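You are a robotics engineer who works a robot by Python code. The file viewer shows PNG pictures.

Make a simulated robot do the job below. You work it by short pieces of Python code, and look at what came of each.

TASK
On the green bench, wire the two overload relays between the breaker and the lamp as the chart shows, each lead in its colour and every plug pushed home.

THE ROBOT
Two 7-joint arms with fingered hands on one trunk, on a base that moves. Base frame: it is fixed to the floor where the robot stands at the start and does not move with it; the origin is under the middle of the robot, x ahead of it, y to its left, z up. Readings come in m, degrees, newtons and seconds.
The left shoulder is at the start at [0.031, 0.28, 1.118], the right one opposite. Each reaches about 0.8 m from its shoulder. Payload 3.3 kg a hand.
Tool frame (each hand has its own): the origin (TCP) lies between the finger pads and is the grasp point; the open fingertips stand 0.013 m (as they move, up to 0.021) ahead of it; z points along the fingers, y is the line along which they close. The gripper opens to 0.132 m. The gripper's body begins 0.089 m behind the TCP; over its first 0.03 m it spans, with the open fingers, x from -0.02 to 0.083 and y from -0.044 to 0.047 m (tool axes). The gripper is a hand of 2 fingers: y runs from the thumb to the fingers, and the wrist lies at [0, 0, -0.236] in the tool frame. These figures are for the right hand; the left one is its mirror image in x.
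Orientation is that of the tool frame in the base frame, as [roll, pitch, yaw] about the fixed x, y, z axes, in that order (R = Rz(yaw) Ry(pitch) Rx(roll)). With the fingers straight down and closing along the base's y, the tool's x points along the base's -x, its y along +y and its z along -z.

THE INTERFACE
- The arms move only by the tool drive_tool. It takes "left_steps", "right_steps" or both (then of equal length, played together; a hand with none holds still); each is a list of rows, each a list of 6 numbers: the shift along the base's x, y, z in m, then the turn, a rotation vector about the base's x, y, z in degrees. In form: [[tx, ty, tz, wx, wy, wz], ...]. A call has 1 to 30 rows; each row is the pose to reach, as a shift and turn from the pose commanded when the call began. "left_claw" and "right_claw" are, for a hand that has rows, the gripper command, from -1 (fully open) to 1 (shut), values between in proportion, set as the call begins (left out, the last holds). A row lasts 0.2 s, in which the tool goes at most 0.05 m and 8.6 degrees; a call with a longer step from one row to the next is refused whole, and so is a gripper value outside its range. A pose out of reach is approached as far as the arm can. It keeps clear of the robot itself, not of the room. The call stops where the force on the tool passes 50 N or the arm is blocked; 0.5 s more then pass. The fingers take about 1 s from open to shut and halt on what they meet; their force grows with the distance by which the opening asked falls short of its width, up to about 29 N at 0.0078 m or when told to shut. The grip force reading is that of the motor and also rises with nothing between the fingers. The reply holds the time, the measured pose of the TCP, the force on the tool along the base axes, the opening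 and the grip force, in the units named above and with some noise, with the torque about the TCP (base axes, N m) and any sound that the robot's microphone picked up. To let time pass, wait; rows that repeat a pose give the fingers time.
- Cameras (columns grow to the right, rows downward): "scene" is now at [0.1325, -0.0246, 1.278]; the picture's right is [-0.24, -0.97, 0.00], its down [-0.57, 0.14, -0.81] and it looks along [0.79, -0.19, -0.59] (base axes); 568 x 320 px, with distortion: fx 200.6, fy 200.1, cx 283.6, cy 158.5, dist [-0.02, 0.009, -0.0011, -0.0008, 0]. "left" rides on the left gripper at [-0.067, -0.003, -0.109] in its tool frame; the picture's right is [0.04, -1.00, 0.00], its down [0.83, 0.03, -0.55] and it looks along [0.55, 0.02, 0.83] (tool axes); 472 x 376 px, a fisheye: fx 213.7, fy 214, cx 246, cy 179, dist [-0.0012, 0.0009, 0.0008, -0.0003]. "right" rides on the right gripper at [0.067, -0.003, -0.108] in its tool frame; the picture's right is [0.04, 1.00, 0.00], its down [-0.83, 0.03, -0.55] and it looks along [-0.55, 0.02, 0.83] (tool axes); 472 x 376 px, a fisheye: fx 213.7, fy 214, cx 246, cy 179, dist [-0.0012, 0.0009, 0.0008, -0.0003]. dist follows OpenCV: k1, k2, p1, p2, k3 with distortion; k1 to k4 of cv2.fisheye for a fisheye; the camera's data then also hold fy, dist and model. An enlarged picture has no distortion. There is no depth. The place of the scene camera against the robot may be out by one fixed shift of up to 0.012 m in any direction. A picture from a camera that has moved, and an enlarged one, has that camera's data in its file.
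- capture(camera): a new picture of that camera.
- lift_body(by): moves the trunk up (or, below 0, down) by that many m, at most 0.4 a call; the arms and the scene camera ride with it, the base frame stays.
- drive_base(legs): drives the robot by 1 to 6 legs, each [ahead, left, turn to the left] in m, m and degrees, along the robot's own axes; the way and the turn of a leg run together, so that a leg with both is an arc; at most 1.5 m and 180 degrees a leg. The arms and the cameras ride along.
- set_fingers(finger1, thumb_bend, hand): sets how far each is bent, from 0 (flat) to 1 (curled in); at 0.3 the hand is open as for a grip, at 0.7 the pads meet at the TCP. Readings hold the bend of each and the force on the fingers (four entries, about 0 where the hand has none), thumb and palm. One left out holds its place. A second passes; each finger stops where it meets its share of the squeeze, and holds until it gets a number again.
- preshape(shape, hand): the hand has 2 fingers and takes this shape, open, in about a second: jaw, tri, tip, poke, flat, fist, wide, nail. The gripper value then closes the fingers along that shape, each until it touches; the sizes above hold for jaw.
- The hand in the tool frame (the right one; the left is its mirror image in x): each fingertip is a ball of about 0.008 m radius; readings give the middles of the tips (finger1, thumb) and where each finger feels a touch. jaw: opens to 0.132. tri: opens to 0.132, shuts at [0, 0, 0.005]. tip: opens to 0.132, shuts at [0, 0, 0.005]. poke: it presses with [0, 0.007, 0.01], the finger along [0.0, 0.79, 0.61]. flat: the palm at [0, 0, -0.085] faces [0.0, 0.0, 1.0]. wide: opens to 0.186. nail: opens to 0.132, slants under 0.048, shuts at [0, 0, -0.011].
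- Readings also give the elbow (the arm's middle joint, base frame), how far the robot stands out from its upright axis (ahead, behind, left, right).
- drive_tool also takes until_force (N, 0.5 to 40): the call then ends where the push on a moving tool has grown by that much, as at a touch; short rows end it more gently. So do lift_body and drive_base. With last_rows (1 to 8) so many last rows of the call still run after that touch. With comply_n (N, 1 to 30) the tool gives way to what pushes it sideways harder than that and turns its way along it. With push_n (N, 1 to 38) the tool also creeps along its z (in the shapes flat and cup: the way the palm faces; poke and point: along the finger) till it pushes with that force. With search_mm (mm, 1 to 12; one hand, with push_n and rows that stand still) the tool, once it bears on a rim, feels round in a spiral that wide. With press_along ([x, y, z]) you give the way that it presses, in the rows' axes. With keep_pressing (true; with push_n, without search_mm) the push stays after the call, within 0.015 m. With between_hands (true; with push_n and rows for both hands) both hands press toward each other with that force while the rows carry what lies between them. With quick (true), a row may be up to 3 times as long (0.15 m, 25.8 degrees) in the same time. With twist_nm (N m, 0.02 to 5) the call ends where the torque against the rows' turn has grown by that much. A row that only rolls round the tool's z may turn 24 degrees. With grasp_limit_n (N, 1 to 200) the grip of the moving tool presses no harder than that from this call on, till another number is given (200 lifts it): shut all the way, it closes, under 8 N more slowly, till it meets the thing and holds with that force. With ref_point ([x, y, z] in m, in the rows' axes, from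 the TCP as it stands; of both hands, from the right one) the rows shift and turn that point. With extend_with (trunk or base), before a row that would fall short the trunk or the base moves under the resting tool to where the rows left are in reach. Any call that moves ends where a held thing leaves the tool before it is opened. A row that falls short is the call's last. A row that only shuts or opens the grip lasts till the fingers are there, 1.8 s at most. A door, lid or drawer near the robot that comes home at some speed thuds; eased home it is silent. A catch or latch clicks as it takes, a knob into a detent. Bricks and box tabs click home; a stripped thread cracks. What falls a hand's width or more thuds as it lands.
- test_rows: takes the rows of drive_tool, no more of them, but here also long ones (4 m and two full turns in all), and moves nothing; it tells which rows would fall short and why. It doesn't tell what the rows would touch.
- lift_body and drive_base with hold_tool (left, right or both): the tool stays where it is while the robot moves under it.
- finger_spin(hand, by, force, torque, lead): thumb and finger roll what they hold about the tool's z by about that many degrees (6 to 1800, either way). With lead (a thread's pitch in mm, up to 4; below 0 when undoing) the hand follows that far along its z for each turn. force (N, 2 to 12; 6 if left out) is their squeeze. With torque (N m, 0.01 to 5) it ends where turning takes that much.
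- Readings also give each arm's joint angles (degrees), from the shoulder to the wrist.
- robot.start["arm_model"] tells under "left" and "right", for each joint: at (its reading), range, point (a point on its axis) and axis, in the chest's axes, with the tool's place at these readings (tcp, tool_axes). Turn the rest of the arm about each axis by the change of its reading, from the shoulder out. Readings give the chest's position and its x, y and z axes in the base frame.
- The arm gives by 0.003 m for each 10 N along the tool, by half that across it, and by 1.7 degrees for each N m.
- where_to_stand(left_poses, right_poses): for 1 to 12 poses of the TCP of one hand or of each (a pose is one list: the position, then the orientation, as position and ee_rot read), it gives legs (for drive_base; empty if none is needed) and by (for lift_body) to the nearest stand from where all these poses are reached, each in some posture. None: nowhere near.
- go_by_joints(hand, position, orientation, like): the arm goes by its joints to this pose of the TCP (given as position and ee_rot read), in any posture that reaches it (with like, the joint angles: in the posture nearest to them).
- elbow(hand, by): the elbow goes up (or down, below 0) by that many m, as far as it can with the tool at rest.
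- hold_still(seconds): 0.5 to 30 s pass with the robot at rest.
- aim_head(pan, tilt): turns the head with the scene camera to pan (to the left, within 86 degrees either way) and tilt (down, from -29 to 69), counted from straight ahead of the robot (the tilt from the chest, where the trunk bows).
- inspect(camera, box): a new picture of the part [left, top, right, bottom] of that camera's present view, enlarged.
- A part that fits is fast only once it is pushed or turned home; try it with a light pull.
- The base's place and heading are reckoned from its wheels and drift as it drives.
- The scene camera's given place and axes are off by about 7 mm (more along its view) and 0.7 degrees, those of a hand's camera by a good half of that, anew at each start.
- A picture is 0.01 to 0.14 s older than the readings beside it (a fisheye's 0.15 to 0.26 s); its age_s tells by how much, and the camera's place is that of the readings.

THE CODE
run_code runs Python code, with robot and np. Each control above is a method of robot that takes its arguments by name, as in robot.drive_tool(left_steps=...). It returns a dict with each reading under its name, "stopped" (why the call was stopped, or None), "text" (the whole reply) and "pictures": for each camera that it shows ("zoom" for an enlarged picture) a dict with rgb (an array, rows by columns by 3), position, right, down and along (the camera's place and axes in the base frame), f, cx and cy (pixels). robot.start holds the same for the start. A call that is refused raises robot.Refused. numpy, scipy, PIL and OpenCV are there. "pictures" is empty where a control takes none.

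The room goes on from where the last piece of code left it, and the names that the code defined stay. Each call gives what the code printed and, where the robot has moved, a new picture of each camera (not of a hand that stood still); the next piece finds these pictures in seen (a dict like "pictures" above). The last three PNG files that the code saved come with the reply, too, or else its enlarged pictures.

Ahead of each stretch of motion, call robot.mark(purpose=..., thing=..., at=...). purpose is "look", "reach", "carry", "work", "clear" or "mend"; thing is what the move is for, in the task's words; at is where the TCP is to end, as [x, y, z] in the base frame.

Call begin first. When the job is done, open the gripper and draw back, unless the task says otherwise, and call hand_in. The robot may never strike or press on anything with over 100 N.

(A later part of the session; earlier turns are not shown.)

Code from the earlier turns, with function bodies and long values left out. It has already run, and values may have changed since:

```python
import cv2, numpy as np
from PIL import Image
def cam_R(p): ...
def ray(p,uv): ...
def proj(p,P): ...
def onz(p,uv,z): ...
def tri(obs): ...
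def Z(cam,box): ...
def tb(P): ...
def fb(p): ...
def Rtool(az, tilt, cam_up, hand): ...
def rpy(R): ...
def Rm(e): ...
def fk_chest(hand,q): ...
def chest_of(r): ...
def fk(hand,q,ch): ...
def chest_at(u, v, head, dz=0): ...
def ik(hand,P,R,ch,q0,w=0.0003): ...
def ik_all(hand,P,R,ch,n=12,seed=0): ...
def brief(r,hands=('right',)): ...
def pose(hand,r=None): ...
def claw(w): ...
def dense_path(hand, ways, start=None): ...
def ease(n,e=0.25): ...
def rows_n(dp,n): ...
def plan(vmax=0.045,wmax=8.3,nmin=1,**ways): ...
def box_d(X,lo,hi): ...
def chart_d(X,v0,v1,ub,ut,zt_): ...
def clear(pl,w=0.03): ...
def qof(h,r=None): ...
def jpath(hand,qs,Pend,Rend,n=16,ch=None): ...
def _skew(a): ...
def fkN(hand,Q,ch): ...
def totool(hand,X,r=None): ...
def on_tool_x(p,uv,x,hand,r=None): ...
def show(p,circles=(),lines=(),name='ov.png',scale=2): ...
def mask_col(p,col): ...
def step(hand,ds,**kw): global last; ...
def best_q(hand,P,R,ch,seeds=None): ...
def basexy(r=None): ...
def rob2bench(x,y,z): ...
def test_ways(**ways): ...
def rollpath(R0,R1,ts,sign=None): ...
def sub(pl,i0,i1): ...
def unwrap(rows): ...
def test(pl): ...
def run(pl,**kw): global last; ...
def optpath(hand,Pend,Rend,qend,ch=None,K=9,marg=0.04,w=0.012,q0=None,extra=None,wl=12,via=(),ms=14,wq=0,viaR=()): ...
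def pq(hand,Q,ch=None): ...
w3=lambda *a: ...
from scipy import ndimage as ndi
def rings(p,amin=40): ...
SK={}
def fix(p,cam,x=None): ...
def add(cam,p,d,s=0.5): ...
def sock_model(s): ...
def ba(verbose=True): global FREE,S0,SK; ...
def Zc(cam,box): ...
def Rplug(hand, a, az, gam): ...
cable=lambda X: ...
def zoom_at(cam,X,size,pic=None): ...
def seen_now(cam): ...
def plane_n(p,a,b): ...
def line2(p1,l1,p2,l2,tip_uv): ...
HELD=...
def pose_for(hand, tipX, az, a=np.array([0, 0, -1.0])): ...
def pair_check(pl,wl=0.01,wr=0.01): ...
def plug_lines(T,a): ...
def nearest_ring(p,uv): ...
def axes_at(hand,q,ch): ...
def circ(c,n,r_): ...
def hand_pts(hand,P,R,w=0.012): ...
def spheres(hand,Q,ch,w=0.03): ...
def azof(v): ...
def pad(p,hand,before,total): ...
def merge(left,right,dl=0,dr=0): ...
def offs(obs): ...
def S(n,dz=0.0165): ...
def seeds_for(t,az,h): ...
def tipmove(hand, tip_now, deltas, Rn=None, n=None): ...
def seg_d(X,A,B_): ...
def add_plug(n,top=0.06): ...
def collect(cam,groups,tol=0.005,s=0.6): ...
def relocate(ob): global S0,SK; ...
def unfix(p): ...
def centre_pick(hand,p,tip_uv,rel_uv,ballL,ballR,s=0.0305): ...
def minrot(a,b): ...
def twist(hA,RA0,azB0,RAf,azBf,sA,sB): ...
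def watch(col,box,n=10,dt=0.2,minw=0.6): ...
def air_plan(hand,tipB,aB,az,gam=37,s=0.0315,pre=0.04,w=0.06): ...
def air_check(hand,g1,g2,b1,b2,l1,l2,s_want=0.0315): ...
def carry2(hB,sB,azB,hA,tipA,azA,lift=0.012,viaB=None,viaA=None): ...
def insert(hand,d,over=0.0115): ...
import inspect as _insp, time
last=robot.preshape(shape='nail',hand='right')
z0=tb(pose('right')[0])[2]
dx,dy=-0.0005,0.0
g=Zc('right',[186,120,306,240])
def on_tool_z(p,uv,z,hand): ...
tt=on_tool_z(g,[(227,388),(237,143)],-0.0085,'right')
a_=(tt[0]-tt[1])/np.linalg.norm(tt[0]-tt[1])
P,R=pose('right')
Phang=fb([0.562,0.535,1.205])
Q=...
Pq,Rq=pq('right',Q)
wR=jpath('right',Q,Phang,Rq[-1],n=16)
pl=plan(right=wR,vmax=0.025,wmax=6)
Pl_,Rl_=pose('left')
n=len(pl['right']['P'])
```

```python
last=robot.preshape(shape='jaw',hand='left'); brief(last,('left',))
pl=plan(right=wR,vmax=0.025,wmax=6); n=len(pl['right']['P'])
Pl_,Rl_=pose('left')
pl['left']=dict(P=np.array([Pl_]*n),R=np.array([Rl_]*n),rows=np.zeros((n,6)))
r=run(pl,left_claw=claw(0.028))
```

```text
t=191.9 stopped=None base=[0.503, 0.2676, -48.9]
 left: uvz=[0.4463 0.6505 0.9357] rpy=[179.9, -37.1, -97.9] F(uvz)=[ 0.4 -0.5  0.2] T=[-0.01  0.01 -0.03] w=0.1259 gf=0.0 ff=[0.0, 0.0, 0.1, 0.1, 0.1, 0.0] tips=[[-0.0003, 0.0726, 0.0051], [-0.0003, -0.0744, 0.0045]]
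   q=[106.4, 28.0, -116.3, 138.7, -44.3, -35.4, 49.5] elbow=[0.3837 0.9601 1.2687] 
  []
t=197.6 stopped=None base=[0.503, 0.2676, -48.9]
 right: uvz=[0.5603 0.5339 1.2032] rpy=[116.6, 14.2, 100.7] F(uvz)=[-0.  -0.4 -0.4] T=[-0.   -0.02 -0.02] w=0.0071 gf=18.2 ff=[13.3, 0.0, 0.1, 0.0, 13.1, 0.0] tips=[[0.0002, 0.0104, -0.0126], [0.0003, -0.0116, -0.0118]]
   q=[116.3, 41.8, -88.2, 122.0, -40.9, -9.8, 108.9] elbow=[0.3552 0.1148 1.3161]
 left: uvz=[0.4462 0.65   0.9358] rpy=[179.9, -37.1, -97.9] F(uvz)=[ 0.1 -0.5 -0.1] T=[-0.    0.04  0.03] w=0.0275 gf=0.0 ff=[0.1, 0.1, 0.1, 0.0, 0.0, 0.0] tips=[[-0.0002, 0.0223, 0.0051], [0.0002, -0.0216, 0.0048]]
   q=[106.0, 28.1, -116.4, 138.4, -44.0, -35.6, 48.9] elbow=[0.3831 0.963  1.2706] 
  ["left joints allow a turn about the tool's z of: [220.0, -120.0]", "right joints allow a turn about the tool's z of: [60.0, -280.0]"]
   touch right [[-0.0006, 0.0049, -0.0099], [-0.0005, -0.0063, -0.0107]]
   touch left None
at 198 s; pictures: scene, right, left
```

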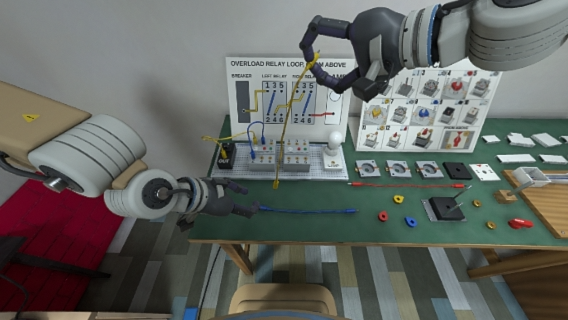

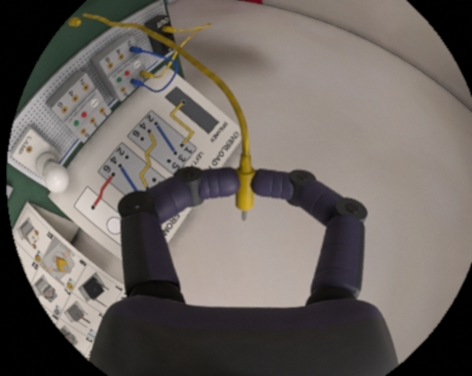

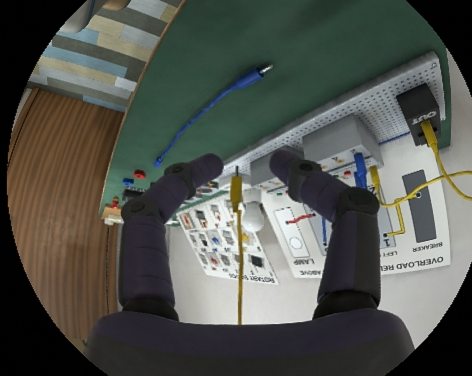

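```python
watch('yellow',[246,165,306,199],n=14,dt=0.15)
gs=Zc('scene',[246,165,306,199]); gl=Zc('left',[200,150,280,230]); show(gs,name='s.png',scale=1); show(gl,name='g.png',scale=1)
```

```text
[(73.5, 44.7), (73.5, 44.7), (73.5, 44.7), (73.5, 44.6), (73.5, 44.7), (73.5, 44.7), (73.5, 44.7), (73.5, 44.7), (73.5, 44.7), (73.5, 44.7), (73.5, 44.7), (73.5, 44.7), (73.5, 44.7), (73.5, 44.6)]
at 199 s; pictures: s.png, g.png
```

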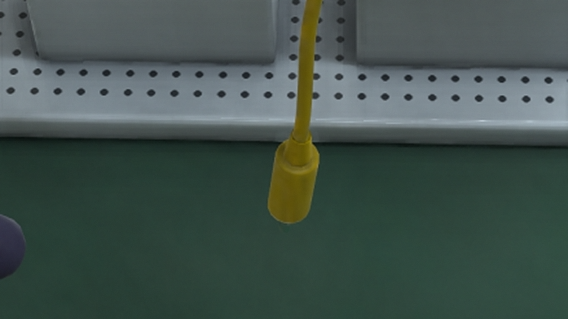

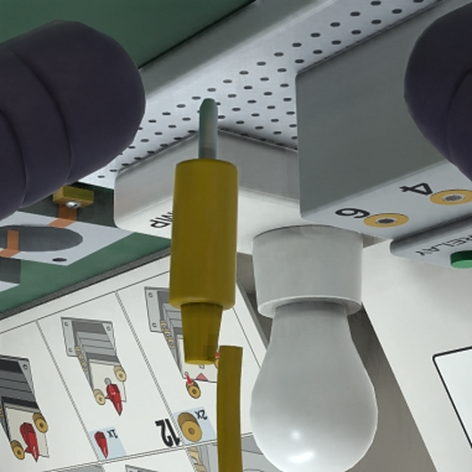

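```python
ims=[]
for i in range(4):
    r_=robot.inspect(camera='left',box=[200,150,280,230]); ims.append(np.array(r_['pictures']['zoom']['rgb'])); print(r_['text'][:200].replace('\n',' | ')); time.sleep(0.15)
Image.fromarray(np.hstack(ims).astype(np.uint8)).save('g.png')
watch('yellow',[246,165,306,199],n=6,dt=0.15)
```

```text
5.71 times; it has an f, cx and cy of its own
5.71 times; it has an f, cx and cy of its own
5.71 times; it has an f, cx and cy of its own
5.71 times; it has an f, cx and cy of its own
[(73.5, 44.7), (73.5, 44.7), (73.5, 44.6), (73.5, 44.6), (73.5, 44.7), (73.5, 44.7)]
at 199 s; pictures: g.png
```

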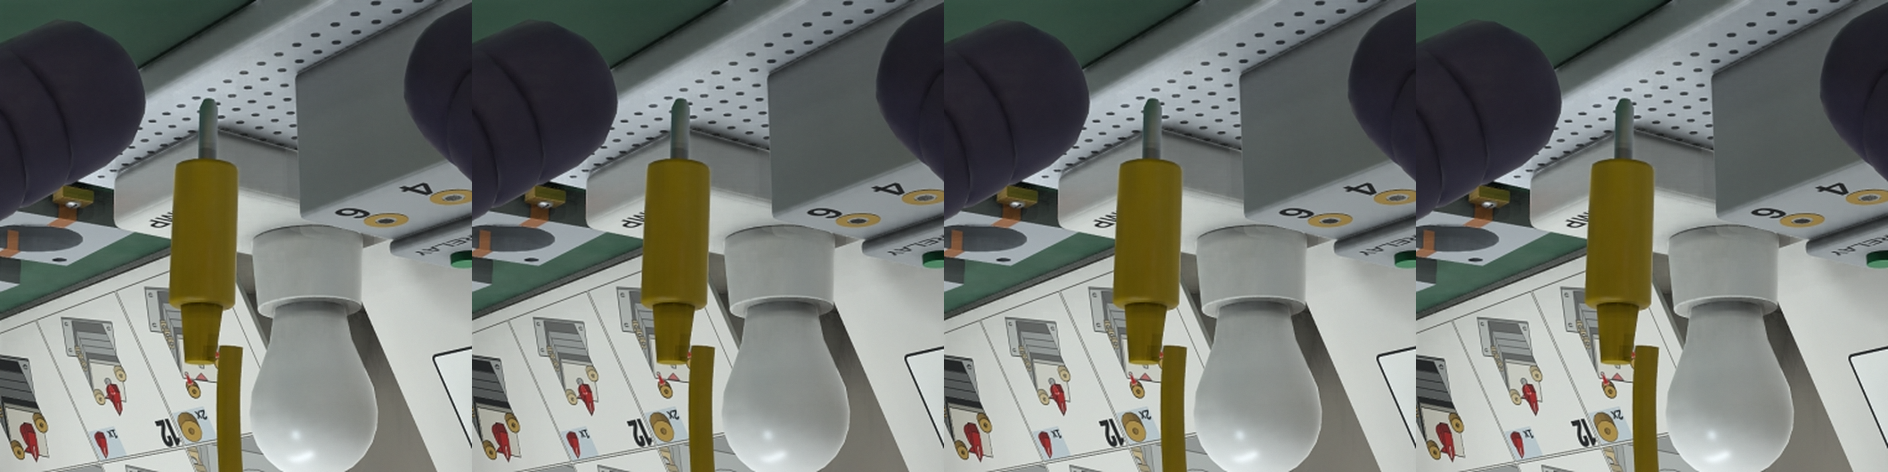

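```python
def plugpx(p,col):
    m=mask_col(p,col); dist=ndi.distance_transform_edt(m); mm=dist>0.8*dist.max(); lab,k=ndi.label(mm)
    sz=ndi.maximum(dist,lab,range(1,k+1)); ys,xs=np.where(lab==np.argmax(sz)+1); return xs.mean(),ys.mean()
samp=[]
for i in range(5):
    last=robot.hold_still(seconds=0.5+0.1*(i%2))
    a_=Zc('scene',[246,165,306,199]); b_=Zc('left',[200,150,280,230])
    X,res=tri([(a_,plugpx(a_,'yellow')),(b_,plugpx(b_,'yellow'))]); samp.append(X); print(last['time'],tb(X),res,np.round(plugpx(a_,'yellow')),np.round(plugpx(b_,'yellow')))
gs,gl=a_,b_; show(gs,name='s.png',scale=2); show(gl,name='g.png',scale=2)
```

```text
199.1 [0.5144 0.539  0.9168] [0.0011 0.0011] [469. 135.] [158. 268.]
200.1 [0.5141 0.5408 0.9165] [0.001 0.001] [463. 137.] [162. 265.]
201.0 [0.5147 0.5454 0.9147] [0.0008 0.0008] [447. 139.] [179. 252.]
202.0 [0.5114 0.5526 0.9155] [0.0009 0.0009] [421. 146.] [187. 246.]
202.8 [0.5056 0.5652 0.9167] [0.0009 0.0009] [376. 160.] [203. 232.]
at 203 s; pictures: scene, s.png, g.png
```

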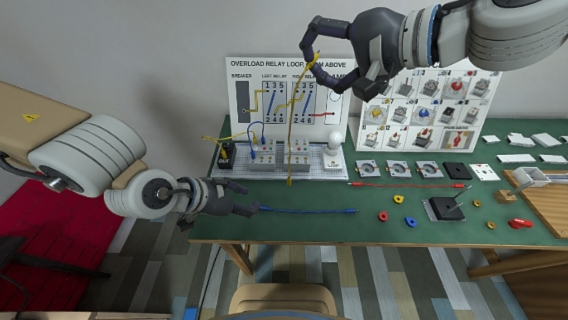

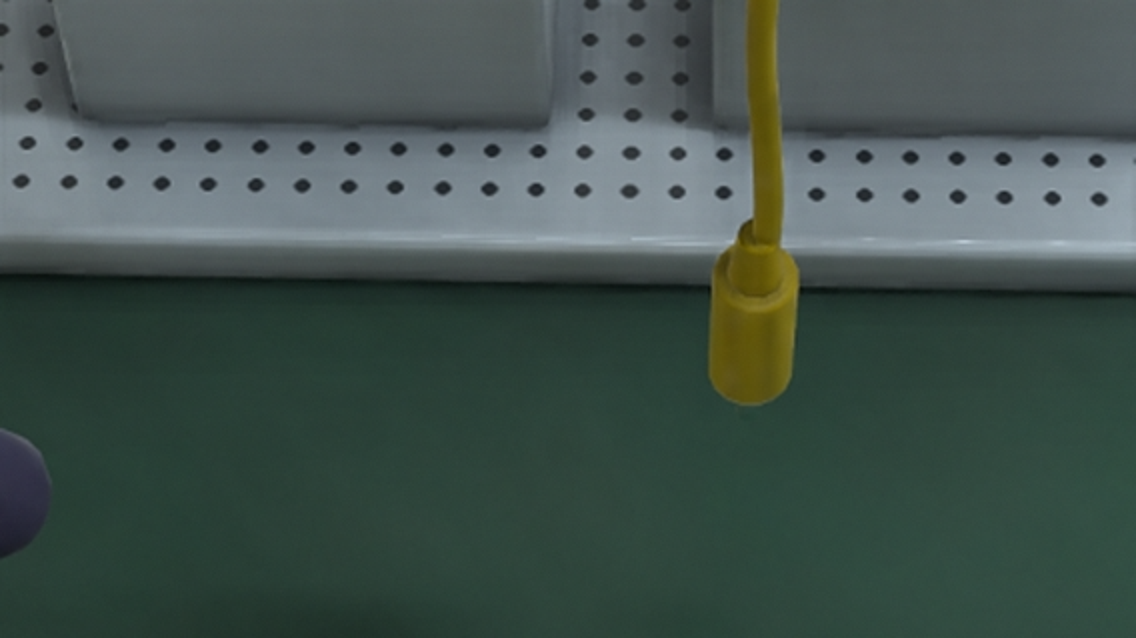

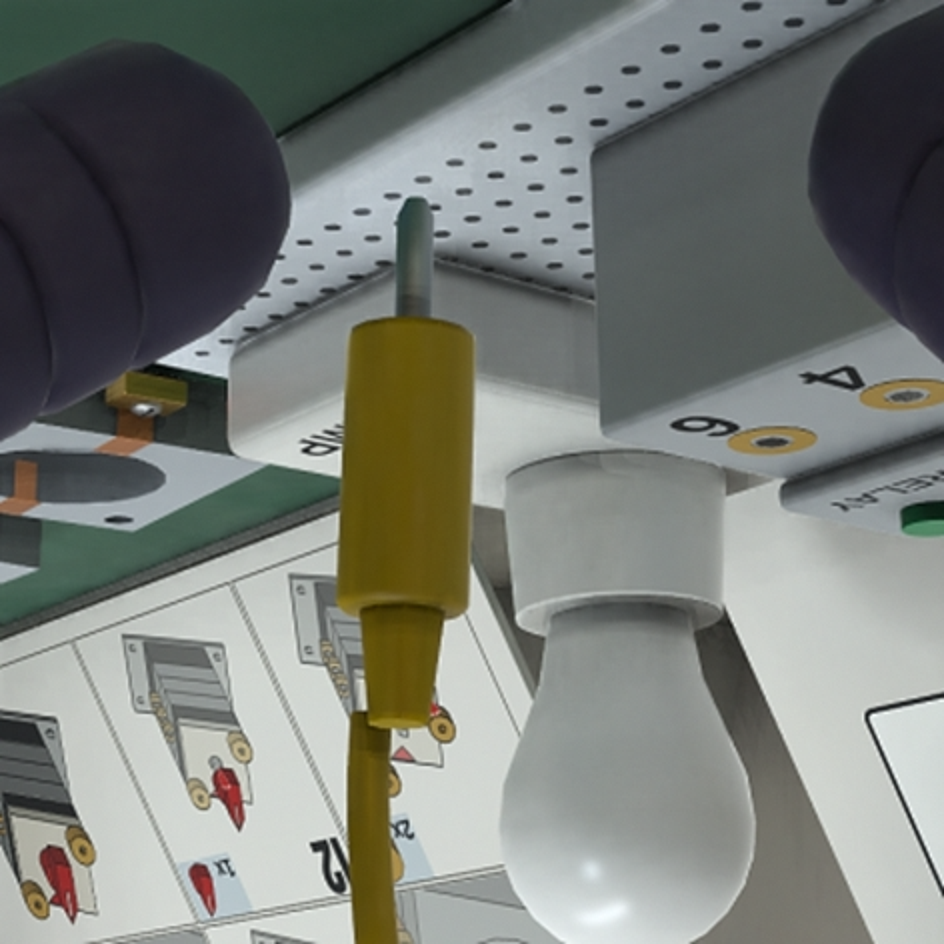

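```python
last=robot.hold_still(seconds=14)
samp=[]
for i in range(3):
    if i: last=robot.hold_still(seconds=0.5)
    a_=Zc('scene',[246,165,306,199]); b_=Zc('left',[200,150,280,230])
    X,res=tri([(a_,plugpx(a_,'yellow')),(b_,plugpx(b_,'yellow'))]); samp.append(X); print(last['time'],tb(X),res,np.round(plugpx(a_,'yellow')),np.round(plugpx(b_,'yellow')))
gs,gl=a_,b_; show(gs,name='s.png',scale=2); show(gl,name='g.png',scale=2)
```

```text
217.6 [0.506  0.5614 0.9171] [0.0012 0.0012] [389. 157.] [190. 238.]
218.1 [0.506  0.5614 0.9171] [0.0012 0.0012] [389. 157.] [190. 238.]
218.6 [0.5059 0.5614 0.9171] [0.0012 0.0012] [389. 157.] [190. 238.]
at 219 s; pictures: scene, s.png, g.png
```

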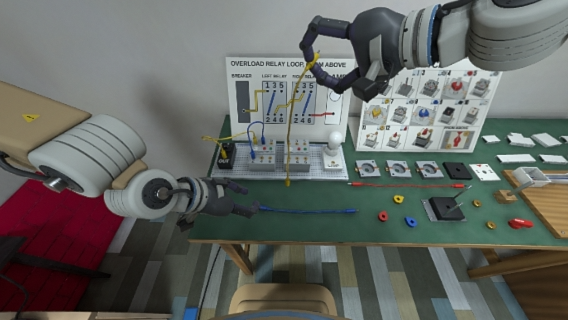

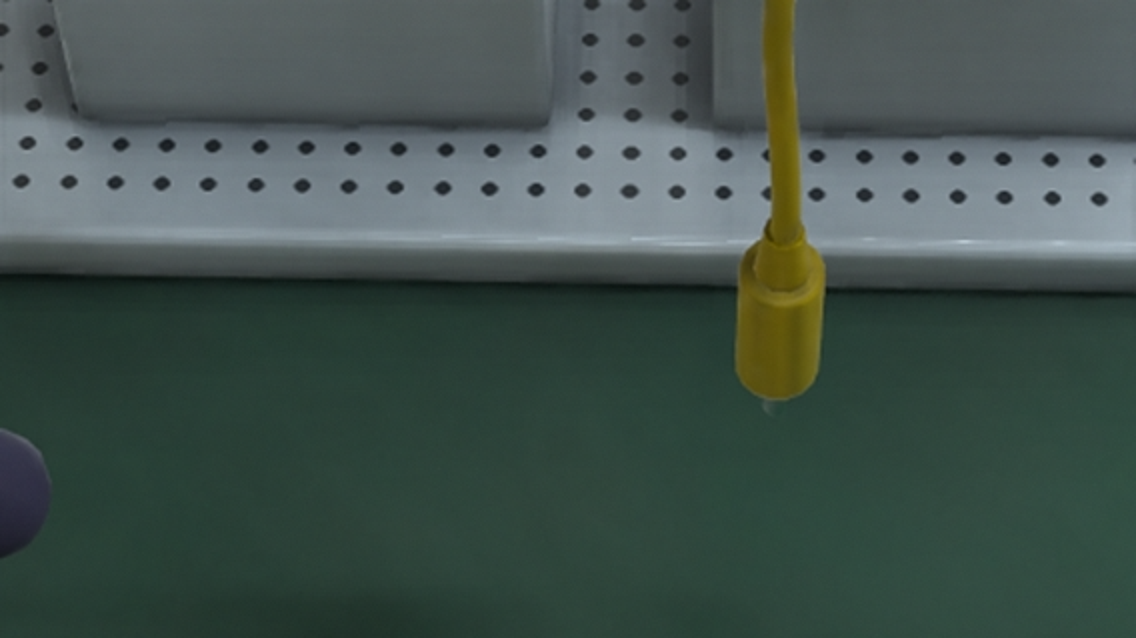

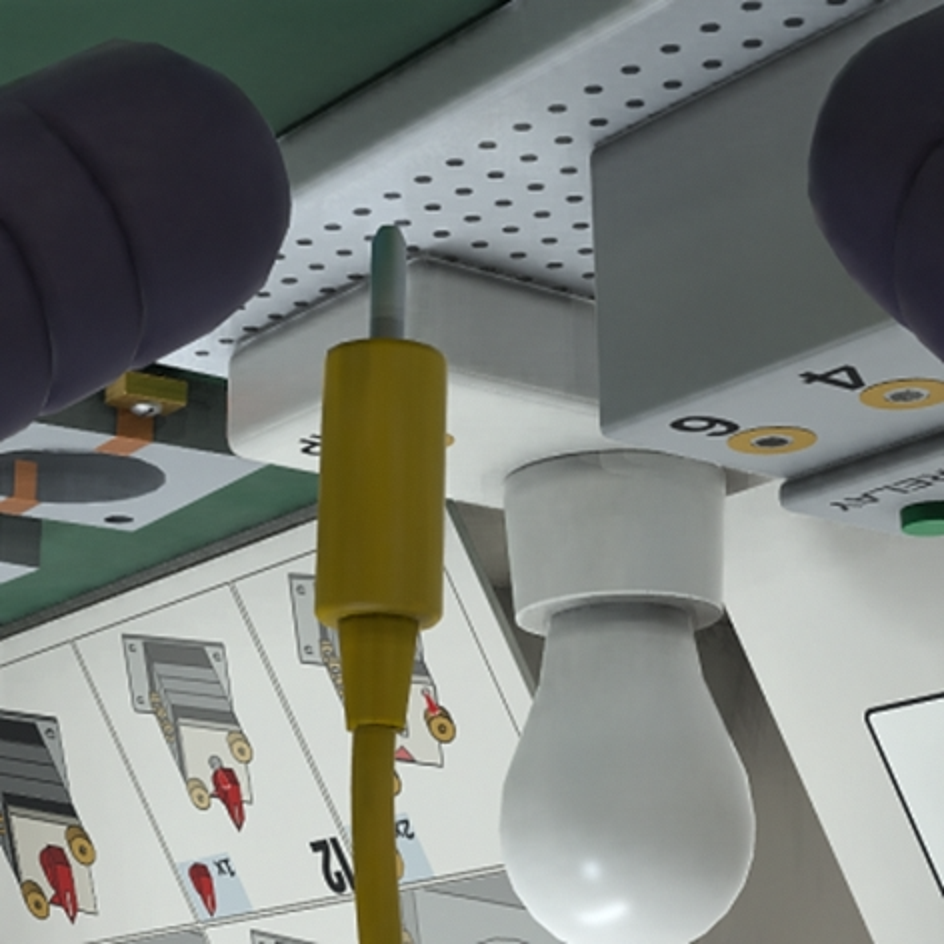

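```python
tipB,r1=tri([(gl,(194.5,112)),(gs,(385,208))]); relB,r2=tri([(gl,(188,362)),(gs,(392,117))])
aB=(tipB-relB)/np.linalg.norm(tipB-relB); print(tb(tipB),r1,tb(relB),r2,np.linalg.norm(tipB-relB),tb(aB))
RA0=pose('right')[1]; RAf=pose_for('right',SK['L4'],33)[1]
print([(az,round(twist('right',RA0,az,RAf,-35,'L4','R3'))) for az in (-20,-35,-45,-55)])
azB=-45
GB=tipB-aB*0.0315; RB=Rplug('left',aB,azB,37); PB=GB-RB@np.array([0,0,0.003])
hB=fb([np.cos(np.radians(azB)),np.sin(np.radians(azB)),0])
wB=[(PB-hB*0.04+[0,0,0.005],RB),(PB,RB)]
pl=plan(left=wB,vmax=0.018); test(pl); clear(pl,0.028); print(tb(PB))
```

```text
[0.5055 0.5625 0.8914] [0.0005 0.0005] [0.5047 0.5612 0.9406] [0.0004 0.0004] 0.049129220096262076 [ 0.0165  0.0271 -0.9995]
[(-20, 8), (-35, -7), (-45, -17), (-55, -27)]
8 rows: ['every row is in reach', 'left fingertips at the last pose, as now bent (base frame): [[0.733, -0.039, 0.921], [0.776, -0.044, 0.922]]']
left clear {}
[0.5037 0.5629 0.9253]
at 219 s; pictures: scene
```

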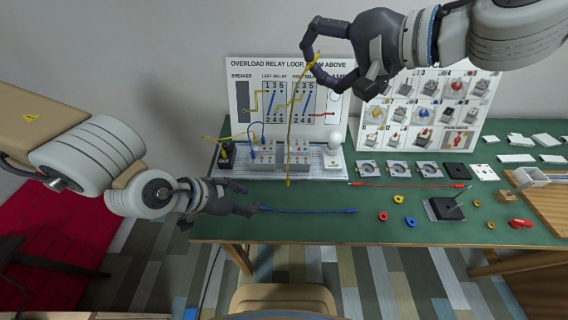

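```python
azB=-40
GB=tipB-aB*0.0315; RB=Rplug('left',aB,azB,37); PB=GB-RB@np.array([0,0,0.003])
hB=fb([np.cos(np.radians(azB)),np.sin(np.radians(azB)),0])
wB=[(PB-hB*0.035+[0,0,0.004],RB),(PB,RB)]
pl=plan(left=wB,vmax=0.018); pl['left']=pad(pl['left'],'left',0,len(pl['left']['P'])+2)
robot.mark(purpose='reach',thing='free plug of the yellow lead',at=PB.round(3).tolist())
if test(pl):
    run(pl)
    g1=Zc('left',[186,120,306,240]); g2=zoom_at('scene',GB,0.06); show(g1,name='g.png',scale=2); show(g2,name='s.png',scale=2)
```

```text
10 rows: ['every row is in reach', 'left fingertips at the last pose, as now bent (base frame): [[0.733, -0.041, 0.921], [0.777, -0.042, 0.922]]']
t=221.5 stopped=None base=[0.503, 0.2676, -48.9]
 left: uvz=[0.5033 0.5636 0.9234] rpy=[-177.8, -36.9, -92.8] F(uvz)=[-0.1  0.2  0.5] T=[-0.02 -0.06 -0.03] w=0.0275 gf=0.0 ff=[0.0, 0.1, 0.1, 0.0, 0.0, 0.0] tips=[[-0.0002, 0.0223, 0.0051], [0.0002, -0.0216, 0.0048]]
   q=[105.3, 5.0, -114.3, 116.2, -48.9, -31.6, 62.4] elbow=[0.41   0.8452 1.2739] 
  ["left joints allow a turn about the tool's z of: [200.0, -120.0]"]
   touch left None
at 221 s; pictures: scene, left, g.png, s.png
```

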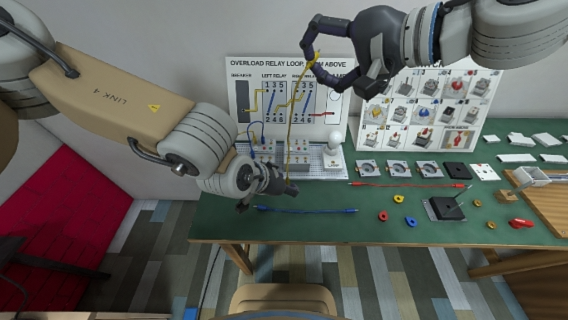

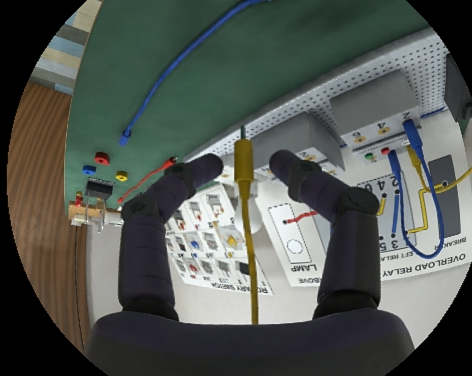

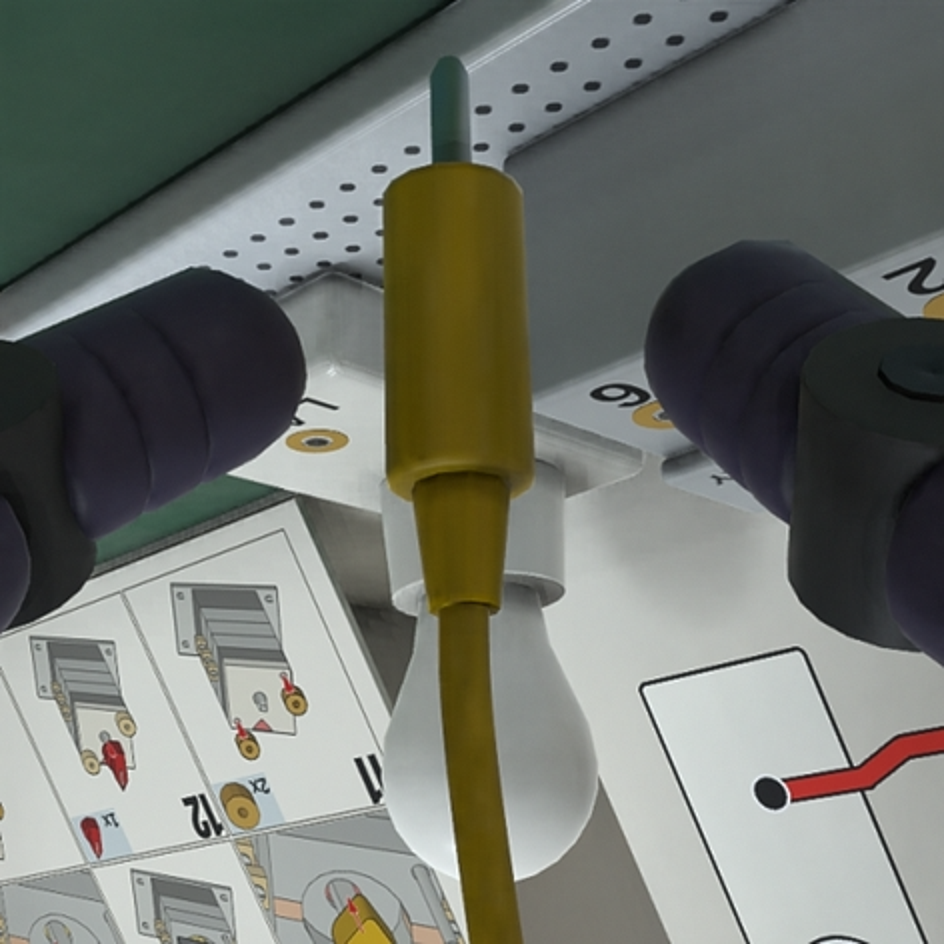

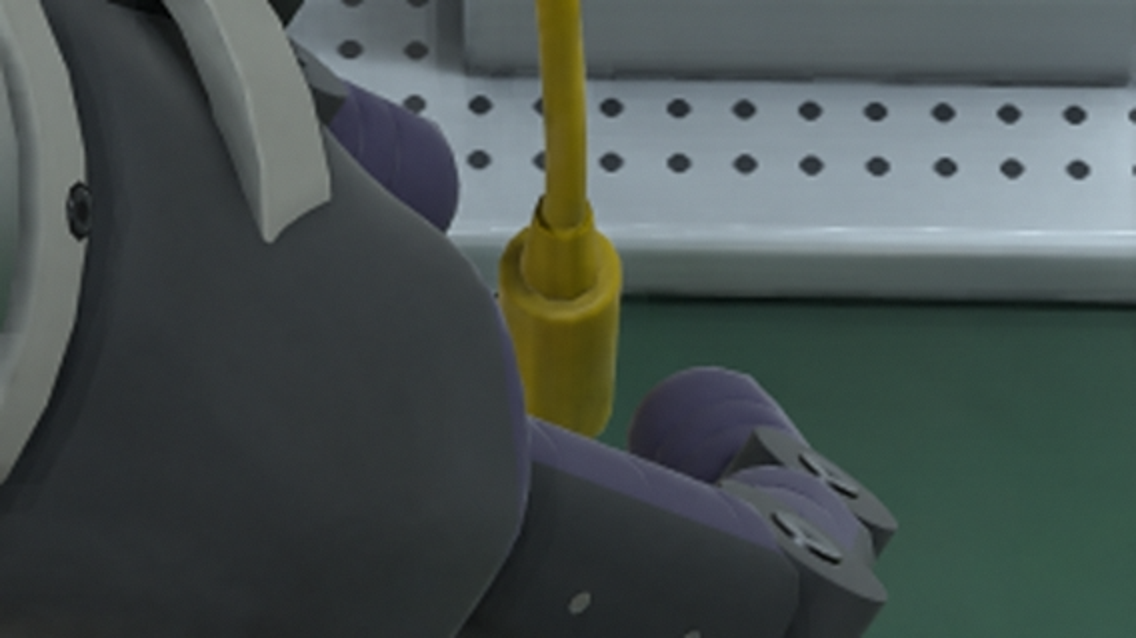

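```python
T,a,dd=air_check('left',g1,g2,[(106,180),(353,220.5)],[(369,167.5),(192.5,93.5)],[(224.5,28),(232,303)],[(278,205),(283,106)])
print(totool('left',tipB),totool('left',relB))
```

```text
balls [0.0002 0.0198 0.0049] [ 0.0002 -0.0234  0.0063] [0.0011 0.0011] [0.0007 0.0007]
tip [-0.0172  0.0005  0.0284] dir [-0.5899  0.0005  0.8075] [ 0.0298  0.0143 -0.9995]
from tip 0.02947278617021606 move tool [ 0.0012  0.0023 -0.0016] bench [-0.0015 -0.0017  0.002 ]
[-0.0173  0.0004  0.027 ] [ 0.0124  0.0005 -0.0122]
at 221 s; pictures: o1.png, o2.png
```

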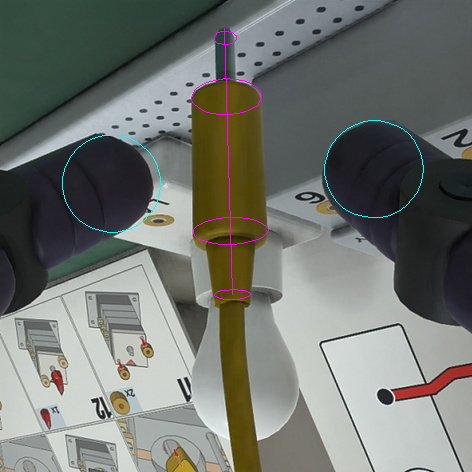

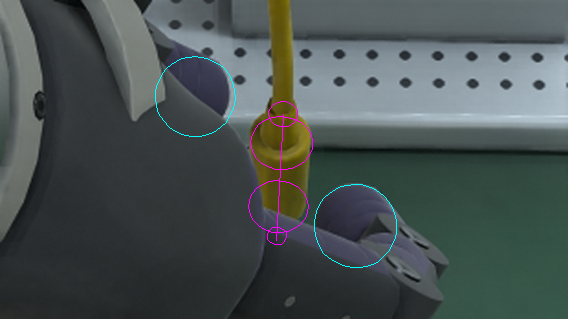

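```python
r=step('left',[dd*0.8,dd*0.8])
print(totool('left',T))
r=step('left',[[0,0,0]],left_claw=1.0,grasp_limit_n=15)
g1=Zc('left',[186,120,306,240]); g2=zoom_at('scene',GB,0.06); show(g1,name='g.png',scale=2); show(g2,name='s.png',scale=2)
```

```text
t=222.0 stopped=None base=[0.503, 0.2676, -48.9]
 left: uvz=[0.5016 0.5621 0.9268] rpy=[-177.8, -36.7, -92.6] F(uvz)=[ 0.6  0.8 -0.8] T=[0.03 0.02 0.01] w=0.0275 gf=0.0 ff=[0.0, 0.0, 0.0, 0.1, 0.0, 0.0] tips=[[-0.0002, 0.0223, 0.0051], [0.0002, -0.0216, 0.0048]]
   q=[105.7, 4.7, -113.9, 116.4, -49.5, -31.3, 63.2] elbow=[0.4087 0.8461 1.275 ] 
  ["left joints allow a turn about the tool's z of: [210.0, -120.0]"]
   touch None
[-0.0189 -0.0016  0.0314]
t=223.3 stopped=None base=[0.503, 0.2676, -48.9]
 left: uvz=[0.502  0.5624 0.9264] rpy=[-177.7, -36.7, -92.6] F(uvz)=[-0.2  0.3  0.4] T=[-0.01  0.02  0.  ] w=0.0085 gf=15.3 ff=[10.3, 0.0, 0.1, 0.1, 10.3, 0.0] tips=[[-0.0001, 0.0121, 0.0049], [-0.0007, -0.0106, 0.004]]
   q=[105.6, 4.7, -114.0, 116.4, -49.4, -31.4, 63.1] elbow=[0.4087 0.8461 1.275 ] 
  ["left joints allow a turn about the tool's z of: [210.0, -120.0]"]
   touch [[0.0002, 0.0066, 0.0048], [0.0, -0.005, 0.0033]]
at 223 s; pictures: scene, left, g.png, s.png
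```

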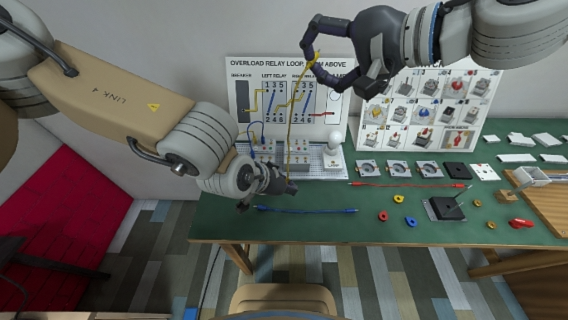

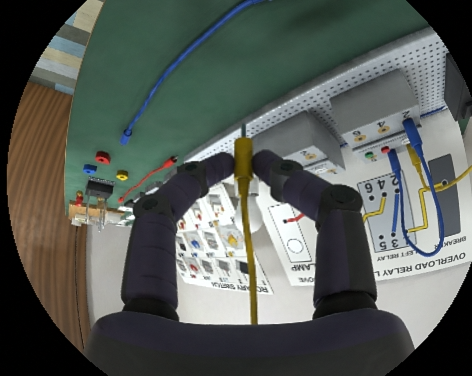

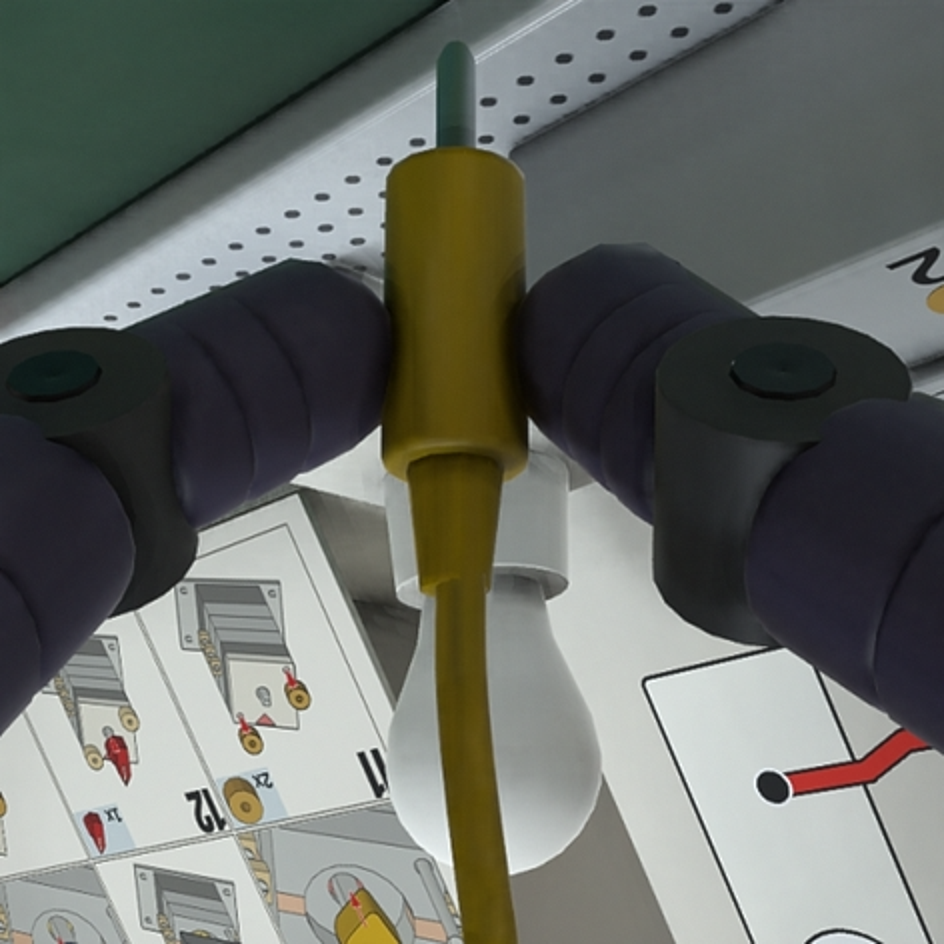

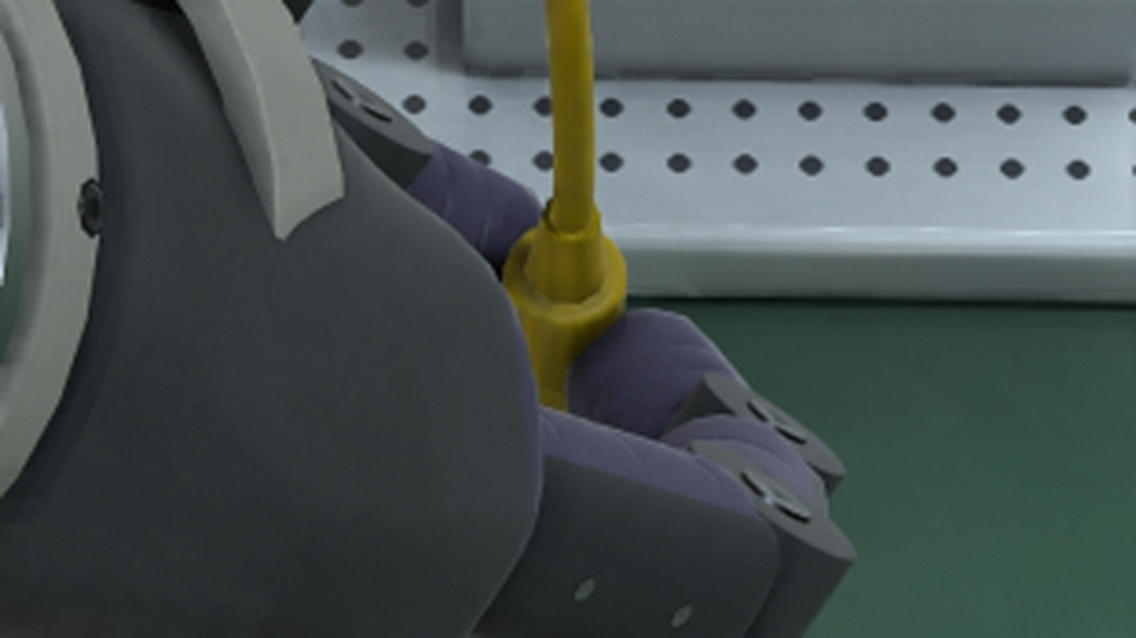

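```python
def held_from(hand,g1,tip1,rel1,g2,rel2):
    E,res=tri([(g1,rel1),(g2,rel2)]); v=ray(g1,tip1); o=g1['position']-E
    b=o@v; disc=b*b-(o@o-0.0492**2); P,R=pose(hand); out=[]
    for t in (-b-np.sqrt(max(disc,0)),-b+np.sqrt(max(disc,0))):
        T=g1['position']+t*v; out.append((totool(hand,T),(T-E)@R/np.linalg.norm(T-E)))
    print('rel',totool(hand,E),res,out); return E
E=held_from('left',g1,(228,20),(227,291),g2,(285.5,110))
T,a=line2(g1,[(228,20),(227,291)],g2,[(277,200),(285.5,110)],(228,20)); print(totool('left',T),a@pose('left')[1])
```

```text
rel [ 0.0108  0.0001 -0.0097] [0.0009 0.0009] [(array([-0.0367, -0.0019, -0.0226]), array([-0.9641, -0.0398, -0.2627])), (array([-0.0194, -0.0004,  0.0292]), array([-0.6127, -0.0092,  0.7902]))]
[-0.0195 -0.0004  0.0287] [-0.5889 -0.0242  0.8079]
at 223 s; pictures: none, as the robot has not moved
```

```python
a_=w3(-0.60,-0.01,0.80); HELD['left']=dict(tip=w3(-0.0194,-0.0004,0.029),a=a_/np.linalg.norm(a_))
tipA=fb([0.545,0.455,0.905])
wA,wB,PBf=carry2('left','R3',-36,'right',tipA,30,viaB=[[0.535,0.565,0.95],[0.60,0.56,0.958],[0.665,0.54,0.942]],viaA=[(4,fb([0.545,0.46,1.06]),w3(30,60,20))])
for dl in (2,4,6):
    pl=merge((wB,dict(vmax=0.018)),(wA,dict(vmax=0.035)),dl,0); print(dl,len(pl['left']['P']))
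    pair_check(pl,0.009,0.008)
clear(pl,0.009); test(pl)
```

```text
A [ -4.  26. -39. 115.  15.  -8. 106.] 0.0 29
2 17
hand gap, relief distance, cord needed: [(0.144, 0.259, 0.271), (0.135, 0.227, 0.245), (0.099, 0.182, 0.209), (0.087, 0.157, 0.194), (0.067, 0.146, 0.191), (0.057, 0.141, 0.191), (0.064, 0.147, 0.198), (0.073, 0.155, 0.206), (0.077, 0.157, 0.208)]
4 18
hand gap, relief distance, cord needed: [(0.144, 0.259, 0.271), (0.142, 0.234, 0.251), (0.116, 0.199, 0.223), (0.095, 0.16, 0.191), (0.075, 0.139, 0.179), (0.056, 0.128, 0.174), (0.054, 0.13, 0.179), (0.067, 0.144, 0.194), (0.076, 0.155, 0.206)]
6 20
hand gap, relief distance, cord needed: [(0.144, 0.259, 0.271), (0.142, 0.234, 0.251), (0.122, 0.206, 0.229), (0.108, 0.175, 0.204), (0.085, 0.141, 0.176), (0.063, 0.121, 0.164), (0.055, 0.117, 0.165), (0.061, 0.128, 0.178), (0.072, 0.144, 0.195), (0.076, 0.155, 0.206)]
left clear {'Lrelay': (0.059, 19, 3), 'Rrelay': (0.035, 19, 1), 'Lmid': (0.057, 19, 3), 'Rmid': (0.028, 19, 0), 'plugL3': (0.044, 19, 5), 'plugL2': (0.054, 19, 8), 'arch2': (0.012, 16, 5)}
right clear {}
20 rows: ['every row is in reach', 'left fingertips at the last pose, as now bent (base frame): [[0.831, -0.195, 0.924], [0.854, -0.193, 0.925]]']
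at 223 s; pictures: scene
```

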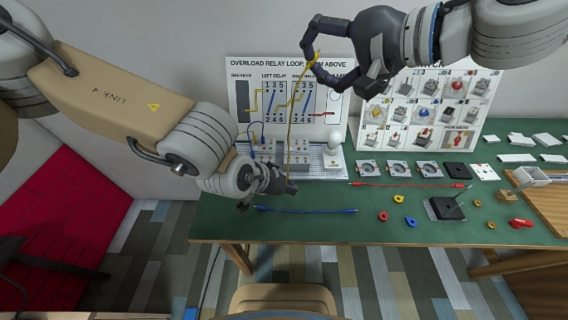

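```python
pl=merge((wB,dict(vmax=0.016)),(wA,dict(vmax=0.03,wmax=7)),2,0); pair_check(pl,0.009,0.008)
robot.mark(purpose='carry',thing='yellow lead to socket 3 of the right relay',at=PBf.round(3).tolist())
if test(pl):
    run(pl)
    Sm=SK['R3']+[0,0,0.008]
    g1=zoom_at('left',Sm,0.05); g2=zoom_at('right',Sm,0.06); show(g1,name='g.png',scale=2); show(g2,name='s.png',scale=2)
```

```text
hand gap, relief distance, cord needed: [(0.144, 0.26, 0.272), (0.142, 0.235, 0.251), (0.107, 0.194, 0.218), (0.088, 0.168, 0.201), (0.08, 0.154, 0.195), (0.064, 0.148, 0.195), (0.06, 0.147, 0.197), (0.066, 0.152, 0.203), (0.073, 0.156, 0.208), (0.076, 0.157, 0.208)]
20 rows: ['every row is in reach', 'left fingertips at the last pose, as now bent (base frame): [[0.831, -0.195, 0.924], [0.854, -0.193, 0.925]]']
t=228.5 stopped=None base=[0.503, 0.2676, -48.9]
 left: uvz=[0.6797 0.5372 0.9278] rpy=[179.3, -36.8, -86.0] F(uvz)=[-1.   0.2  0.1] T=[ 0.02 -0.   -0.03] w=0.0084 gf=15.2 ff=[13.5, 0.0, 0.0, 0.0, 13.5, 0.1] tips=[[-0.0001, 0.0121, 0.0049], [-0.0009, -0.0096, 0.004]]
   q=[98.2, -4.7, -115.8, 62.5, -38.4, -2.8, 36.3] elbow=[0.4136 0.7995 1.2347]
 right: uvz=[0.5558 0.4601 0.9382] rpy=[112.2, -89.7, 47.0] F(uvz)=[-0.1 -0.7 -0.7] T=[ 0.02 -0.   -0.03] w=0.0066 gf=18.4 ff=[15.5, 0.0, 0.0, 0.1, 14.7, 0.1] tips=[[0.0002, 0.0104, -0.0126], [-0.0003, -0.0114, -0.0117]]
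   q=[32.3, 40.0, -94.6, 113.3, 56.7, -15.8, 119.2] elbow=[0.2718 0.1184 1.0019] 
  ["left joints allow a turn about the tool's z of: [230.0, -220.0]", "right joints allow a turn about the tool's z of: [50.0, -300.0]"]
   touch left [[-0.0007, 0.0063, 0.0046], [0.0001, -0.0047, 0.0036]]
   touch right [[-0.0003, 0.0054, -0.0076], [0.0001, -0.0053, -0.0105]]
at 229 s; pictures: scene, right, left, g.png, s.png
```

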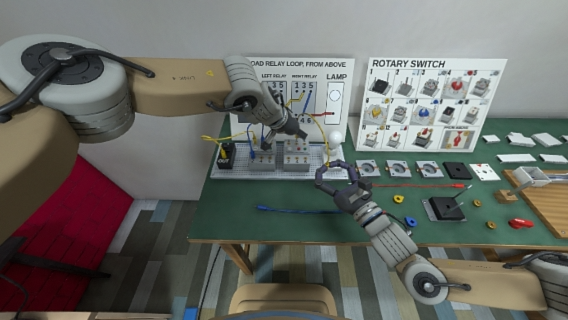

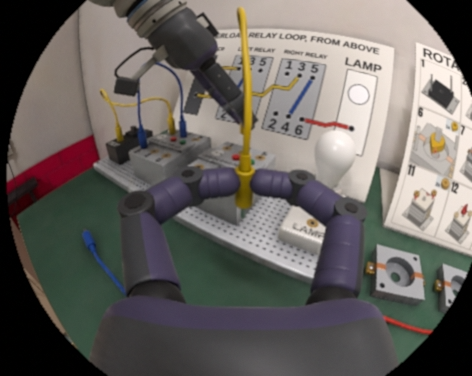

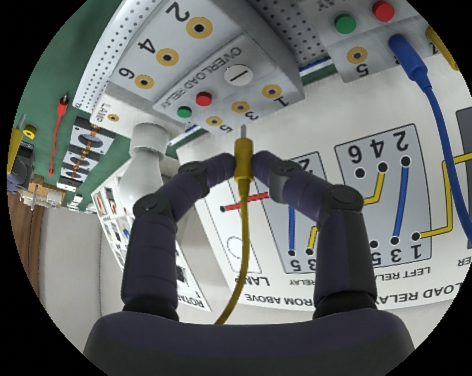

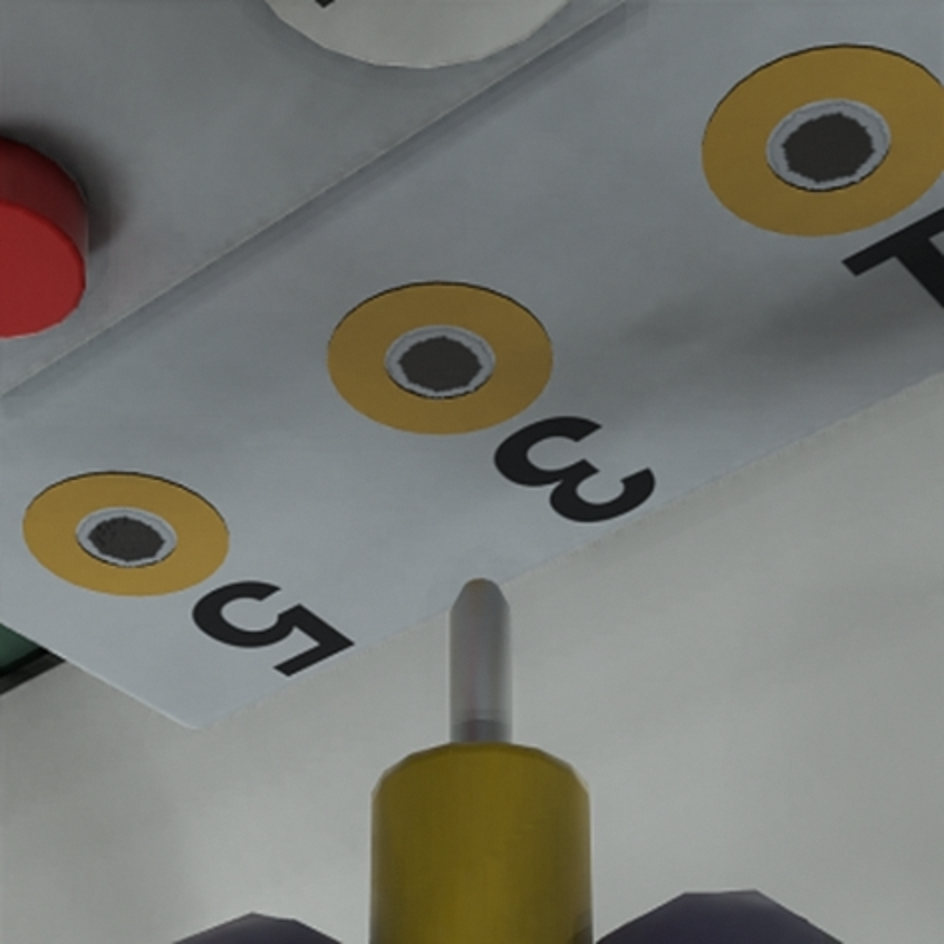

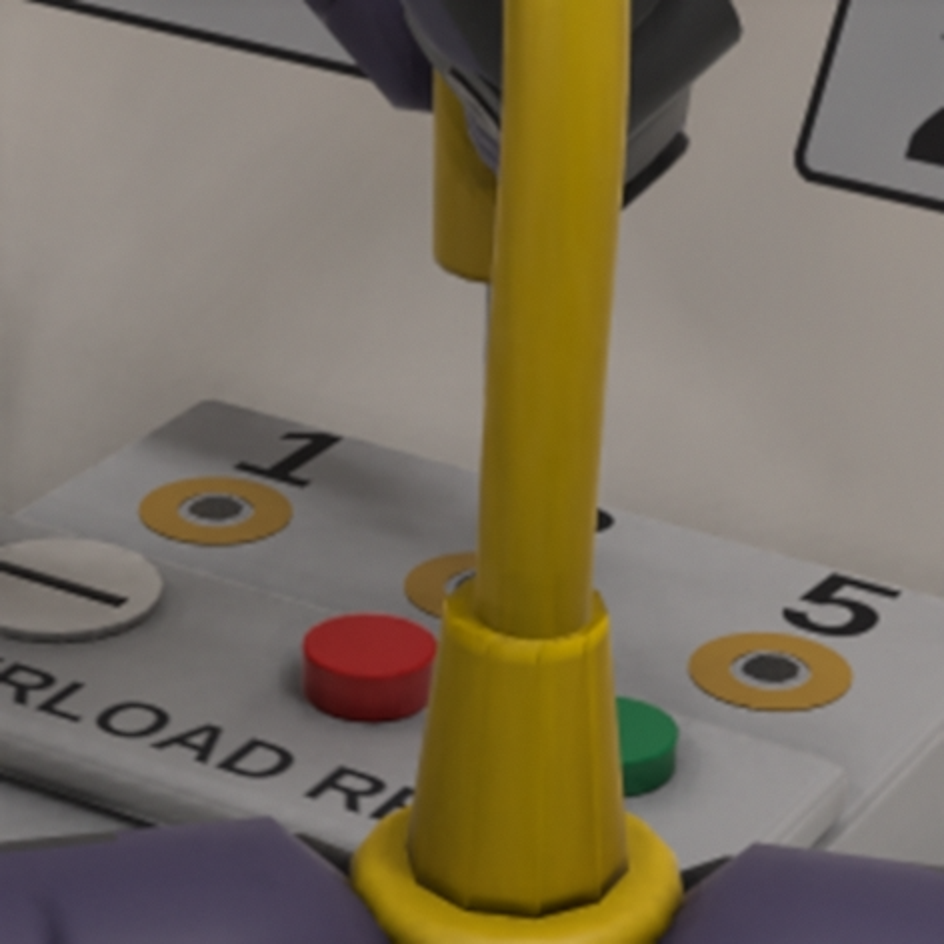

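```python
g3=zoom_at('scene',Sm,0.05); show(g3,name='s.png',scale=2)
g4=Zc('right',[186,120,306,240]); show(g4,name='g.png',scale=2)
```

```text
at 229 s; pictures: s.png, g.png
```

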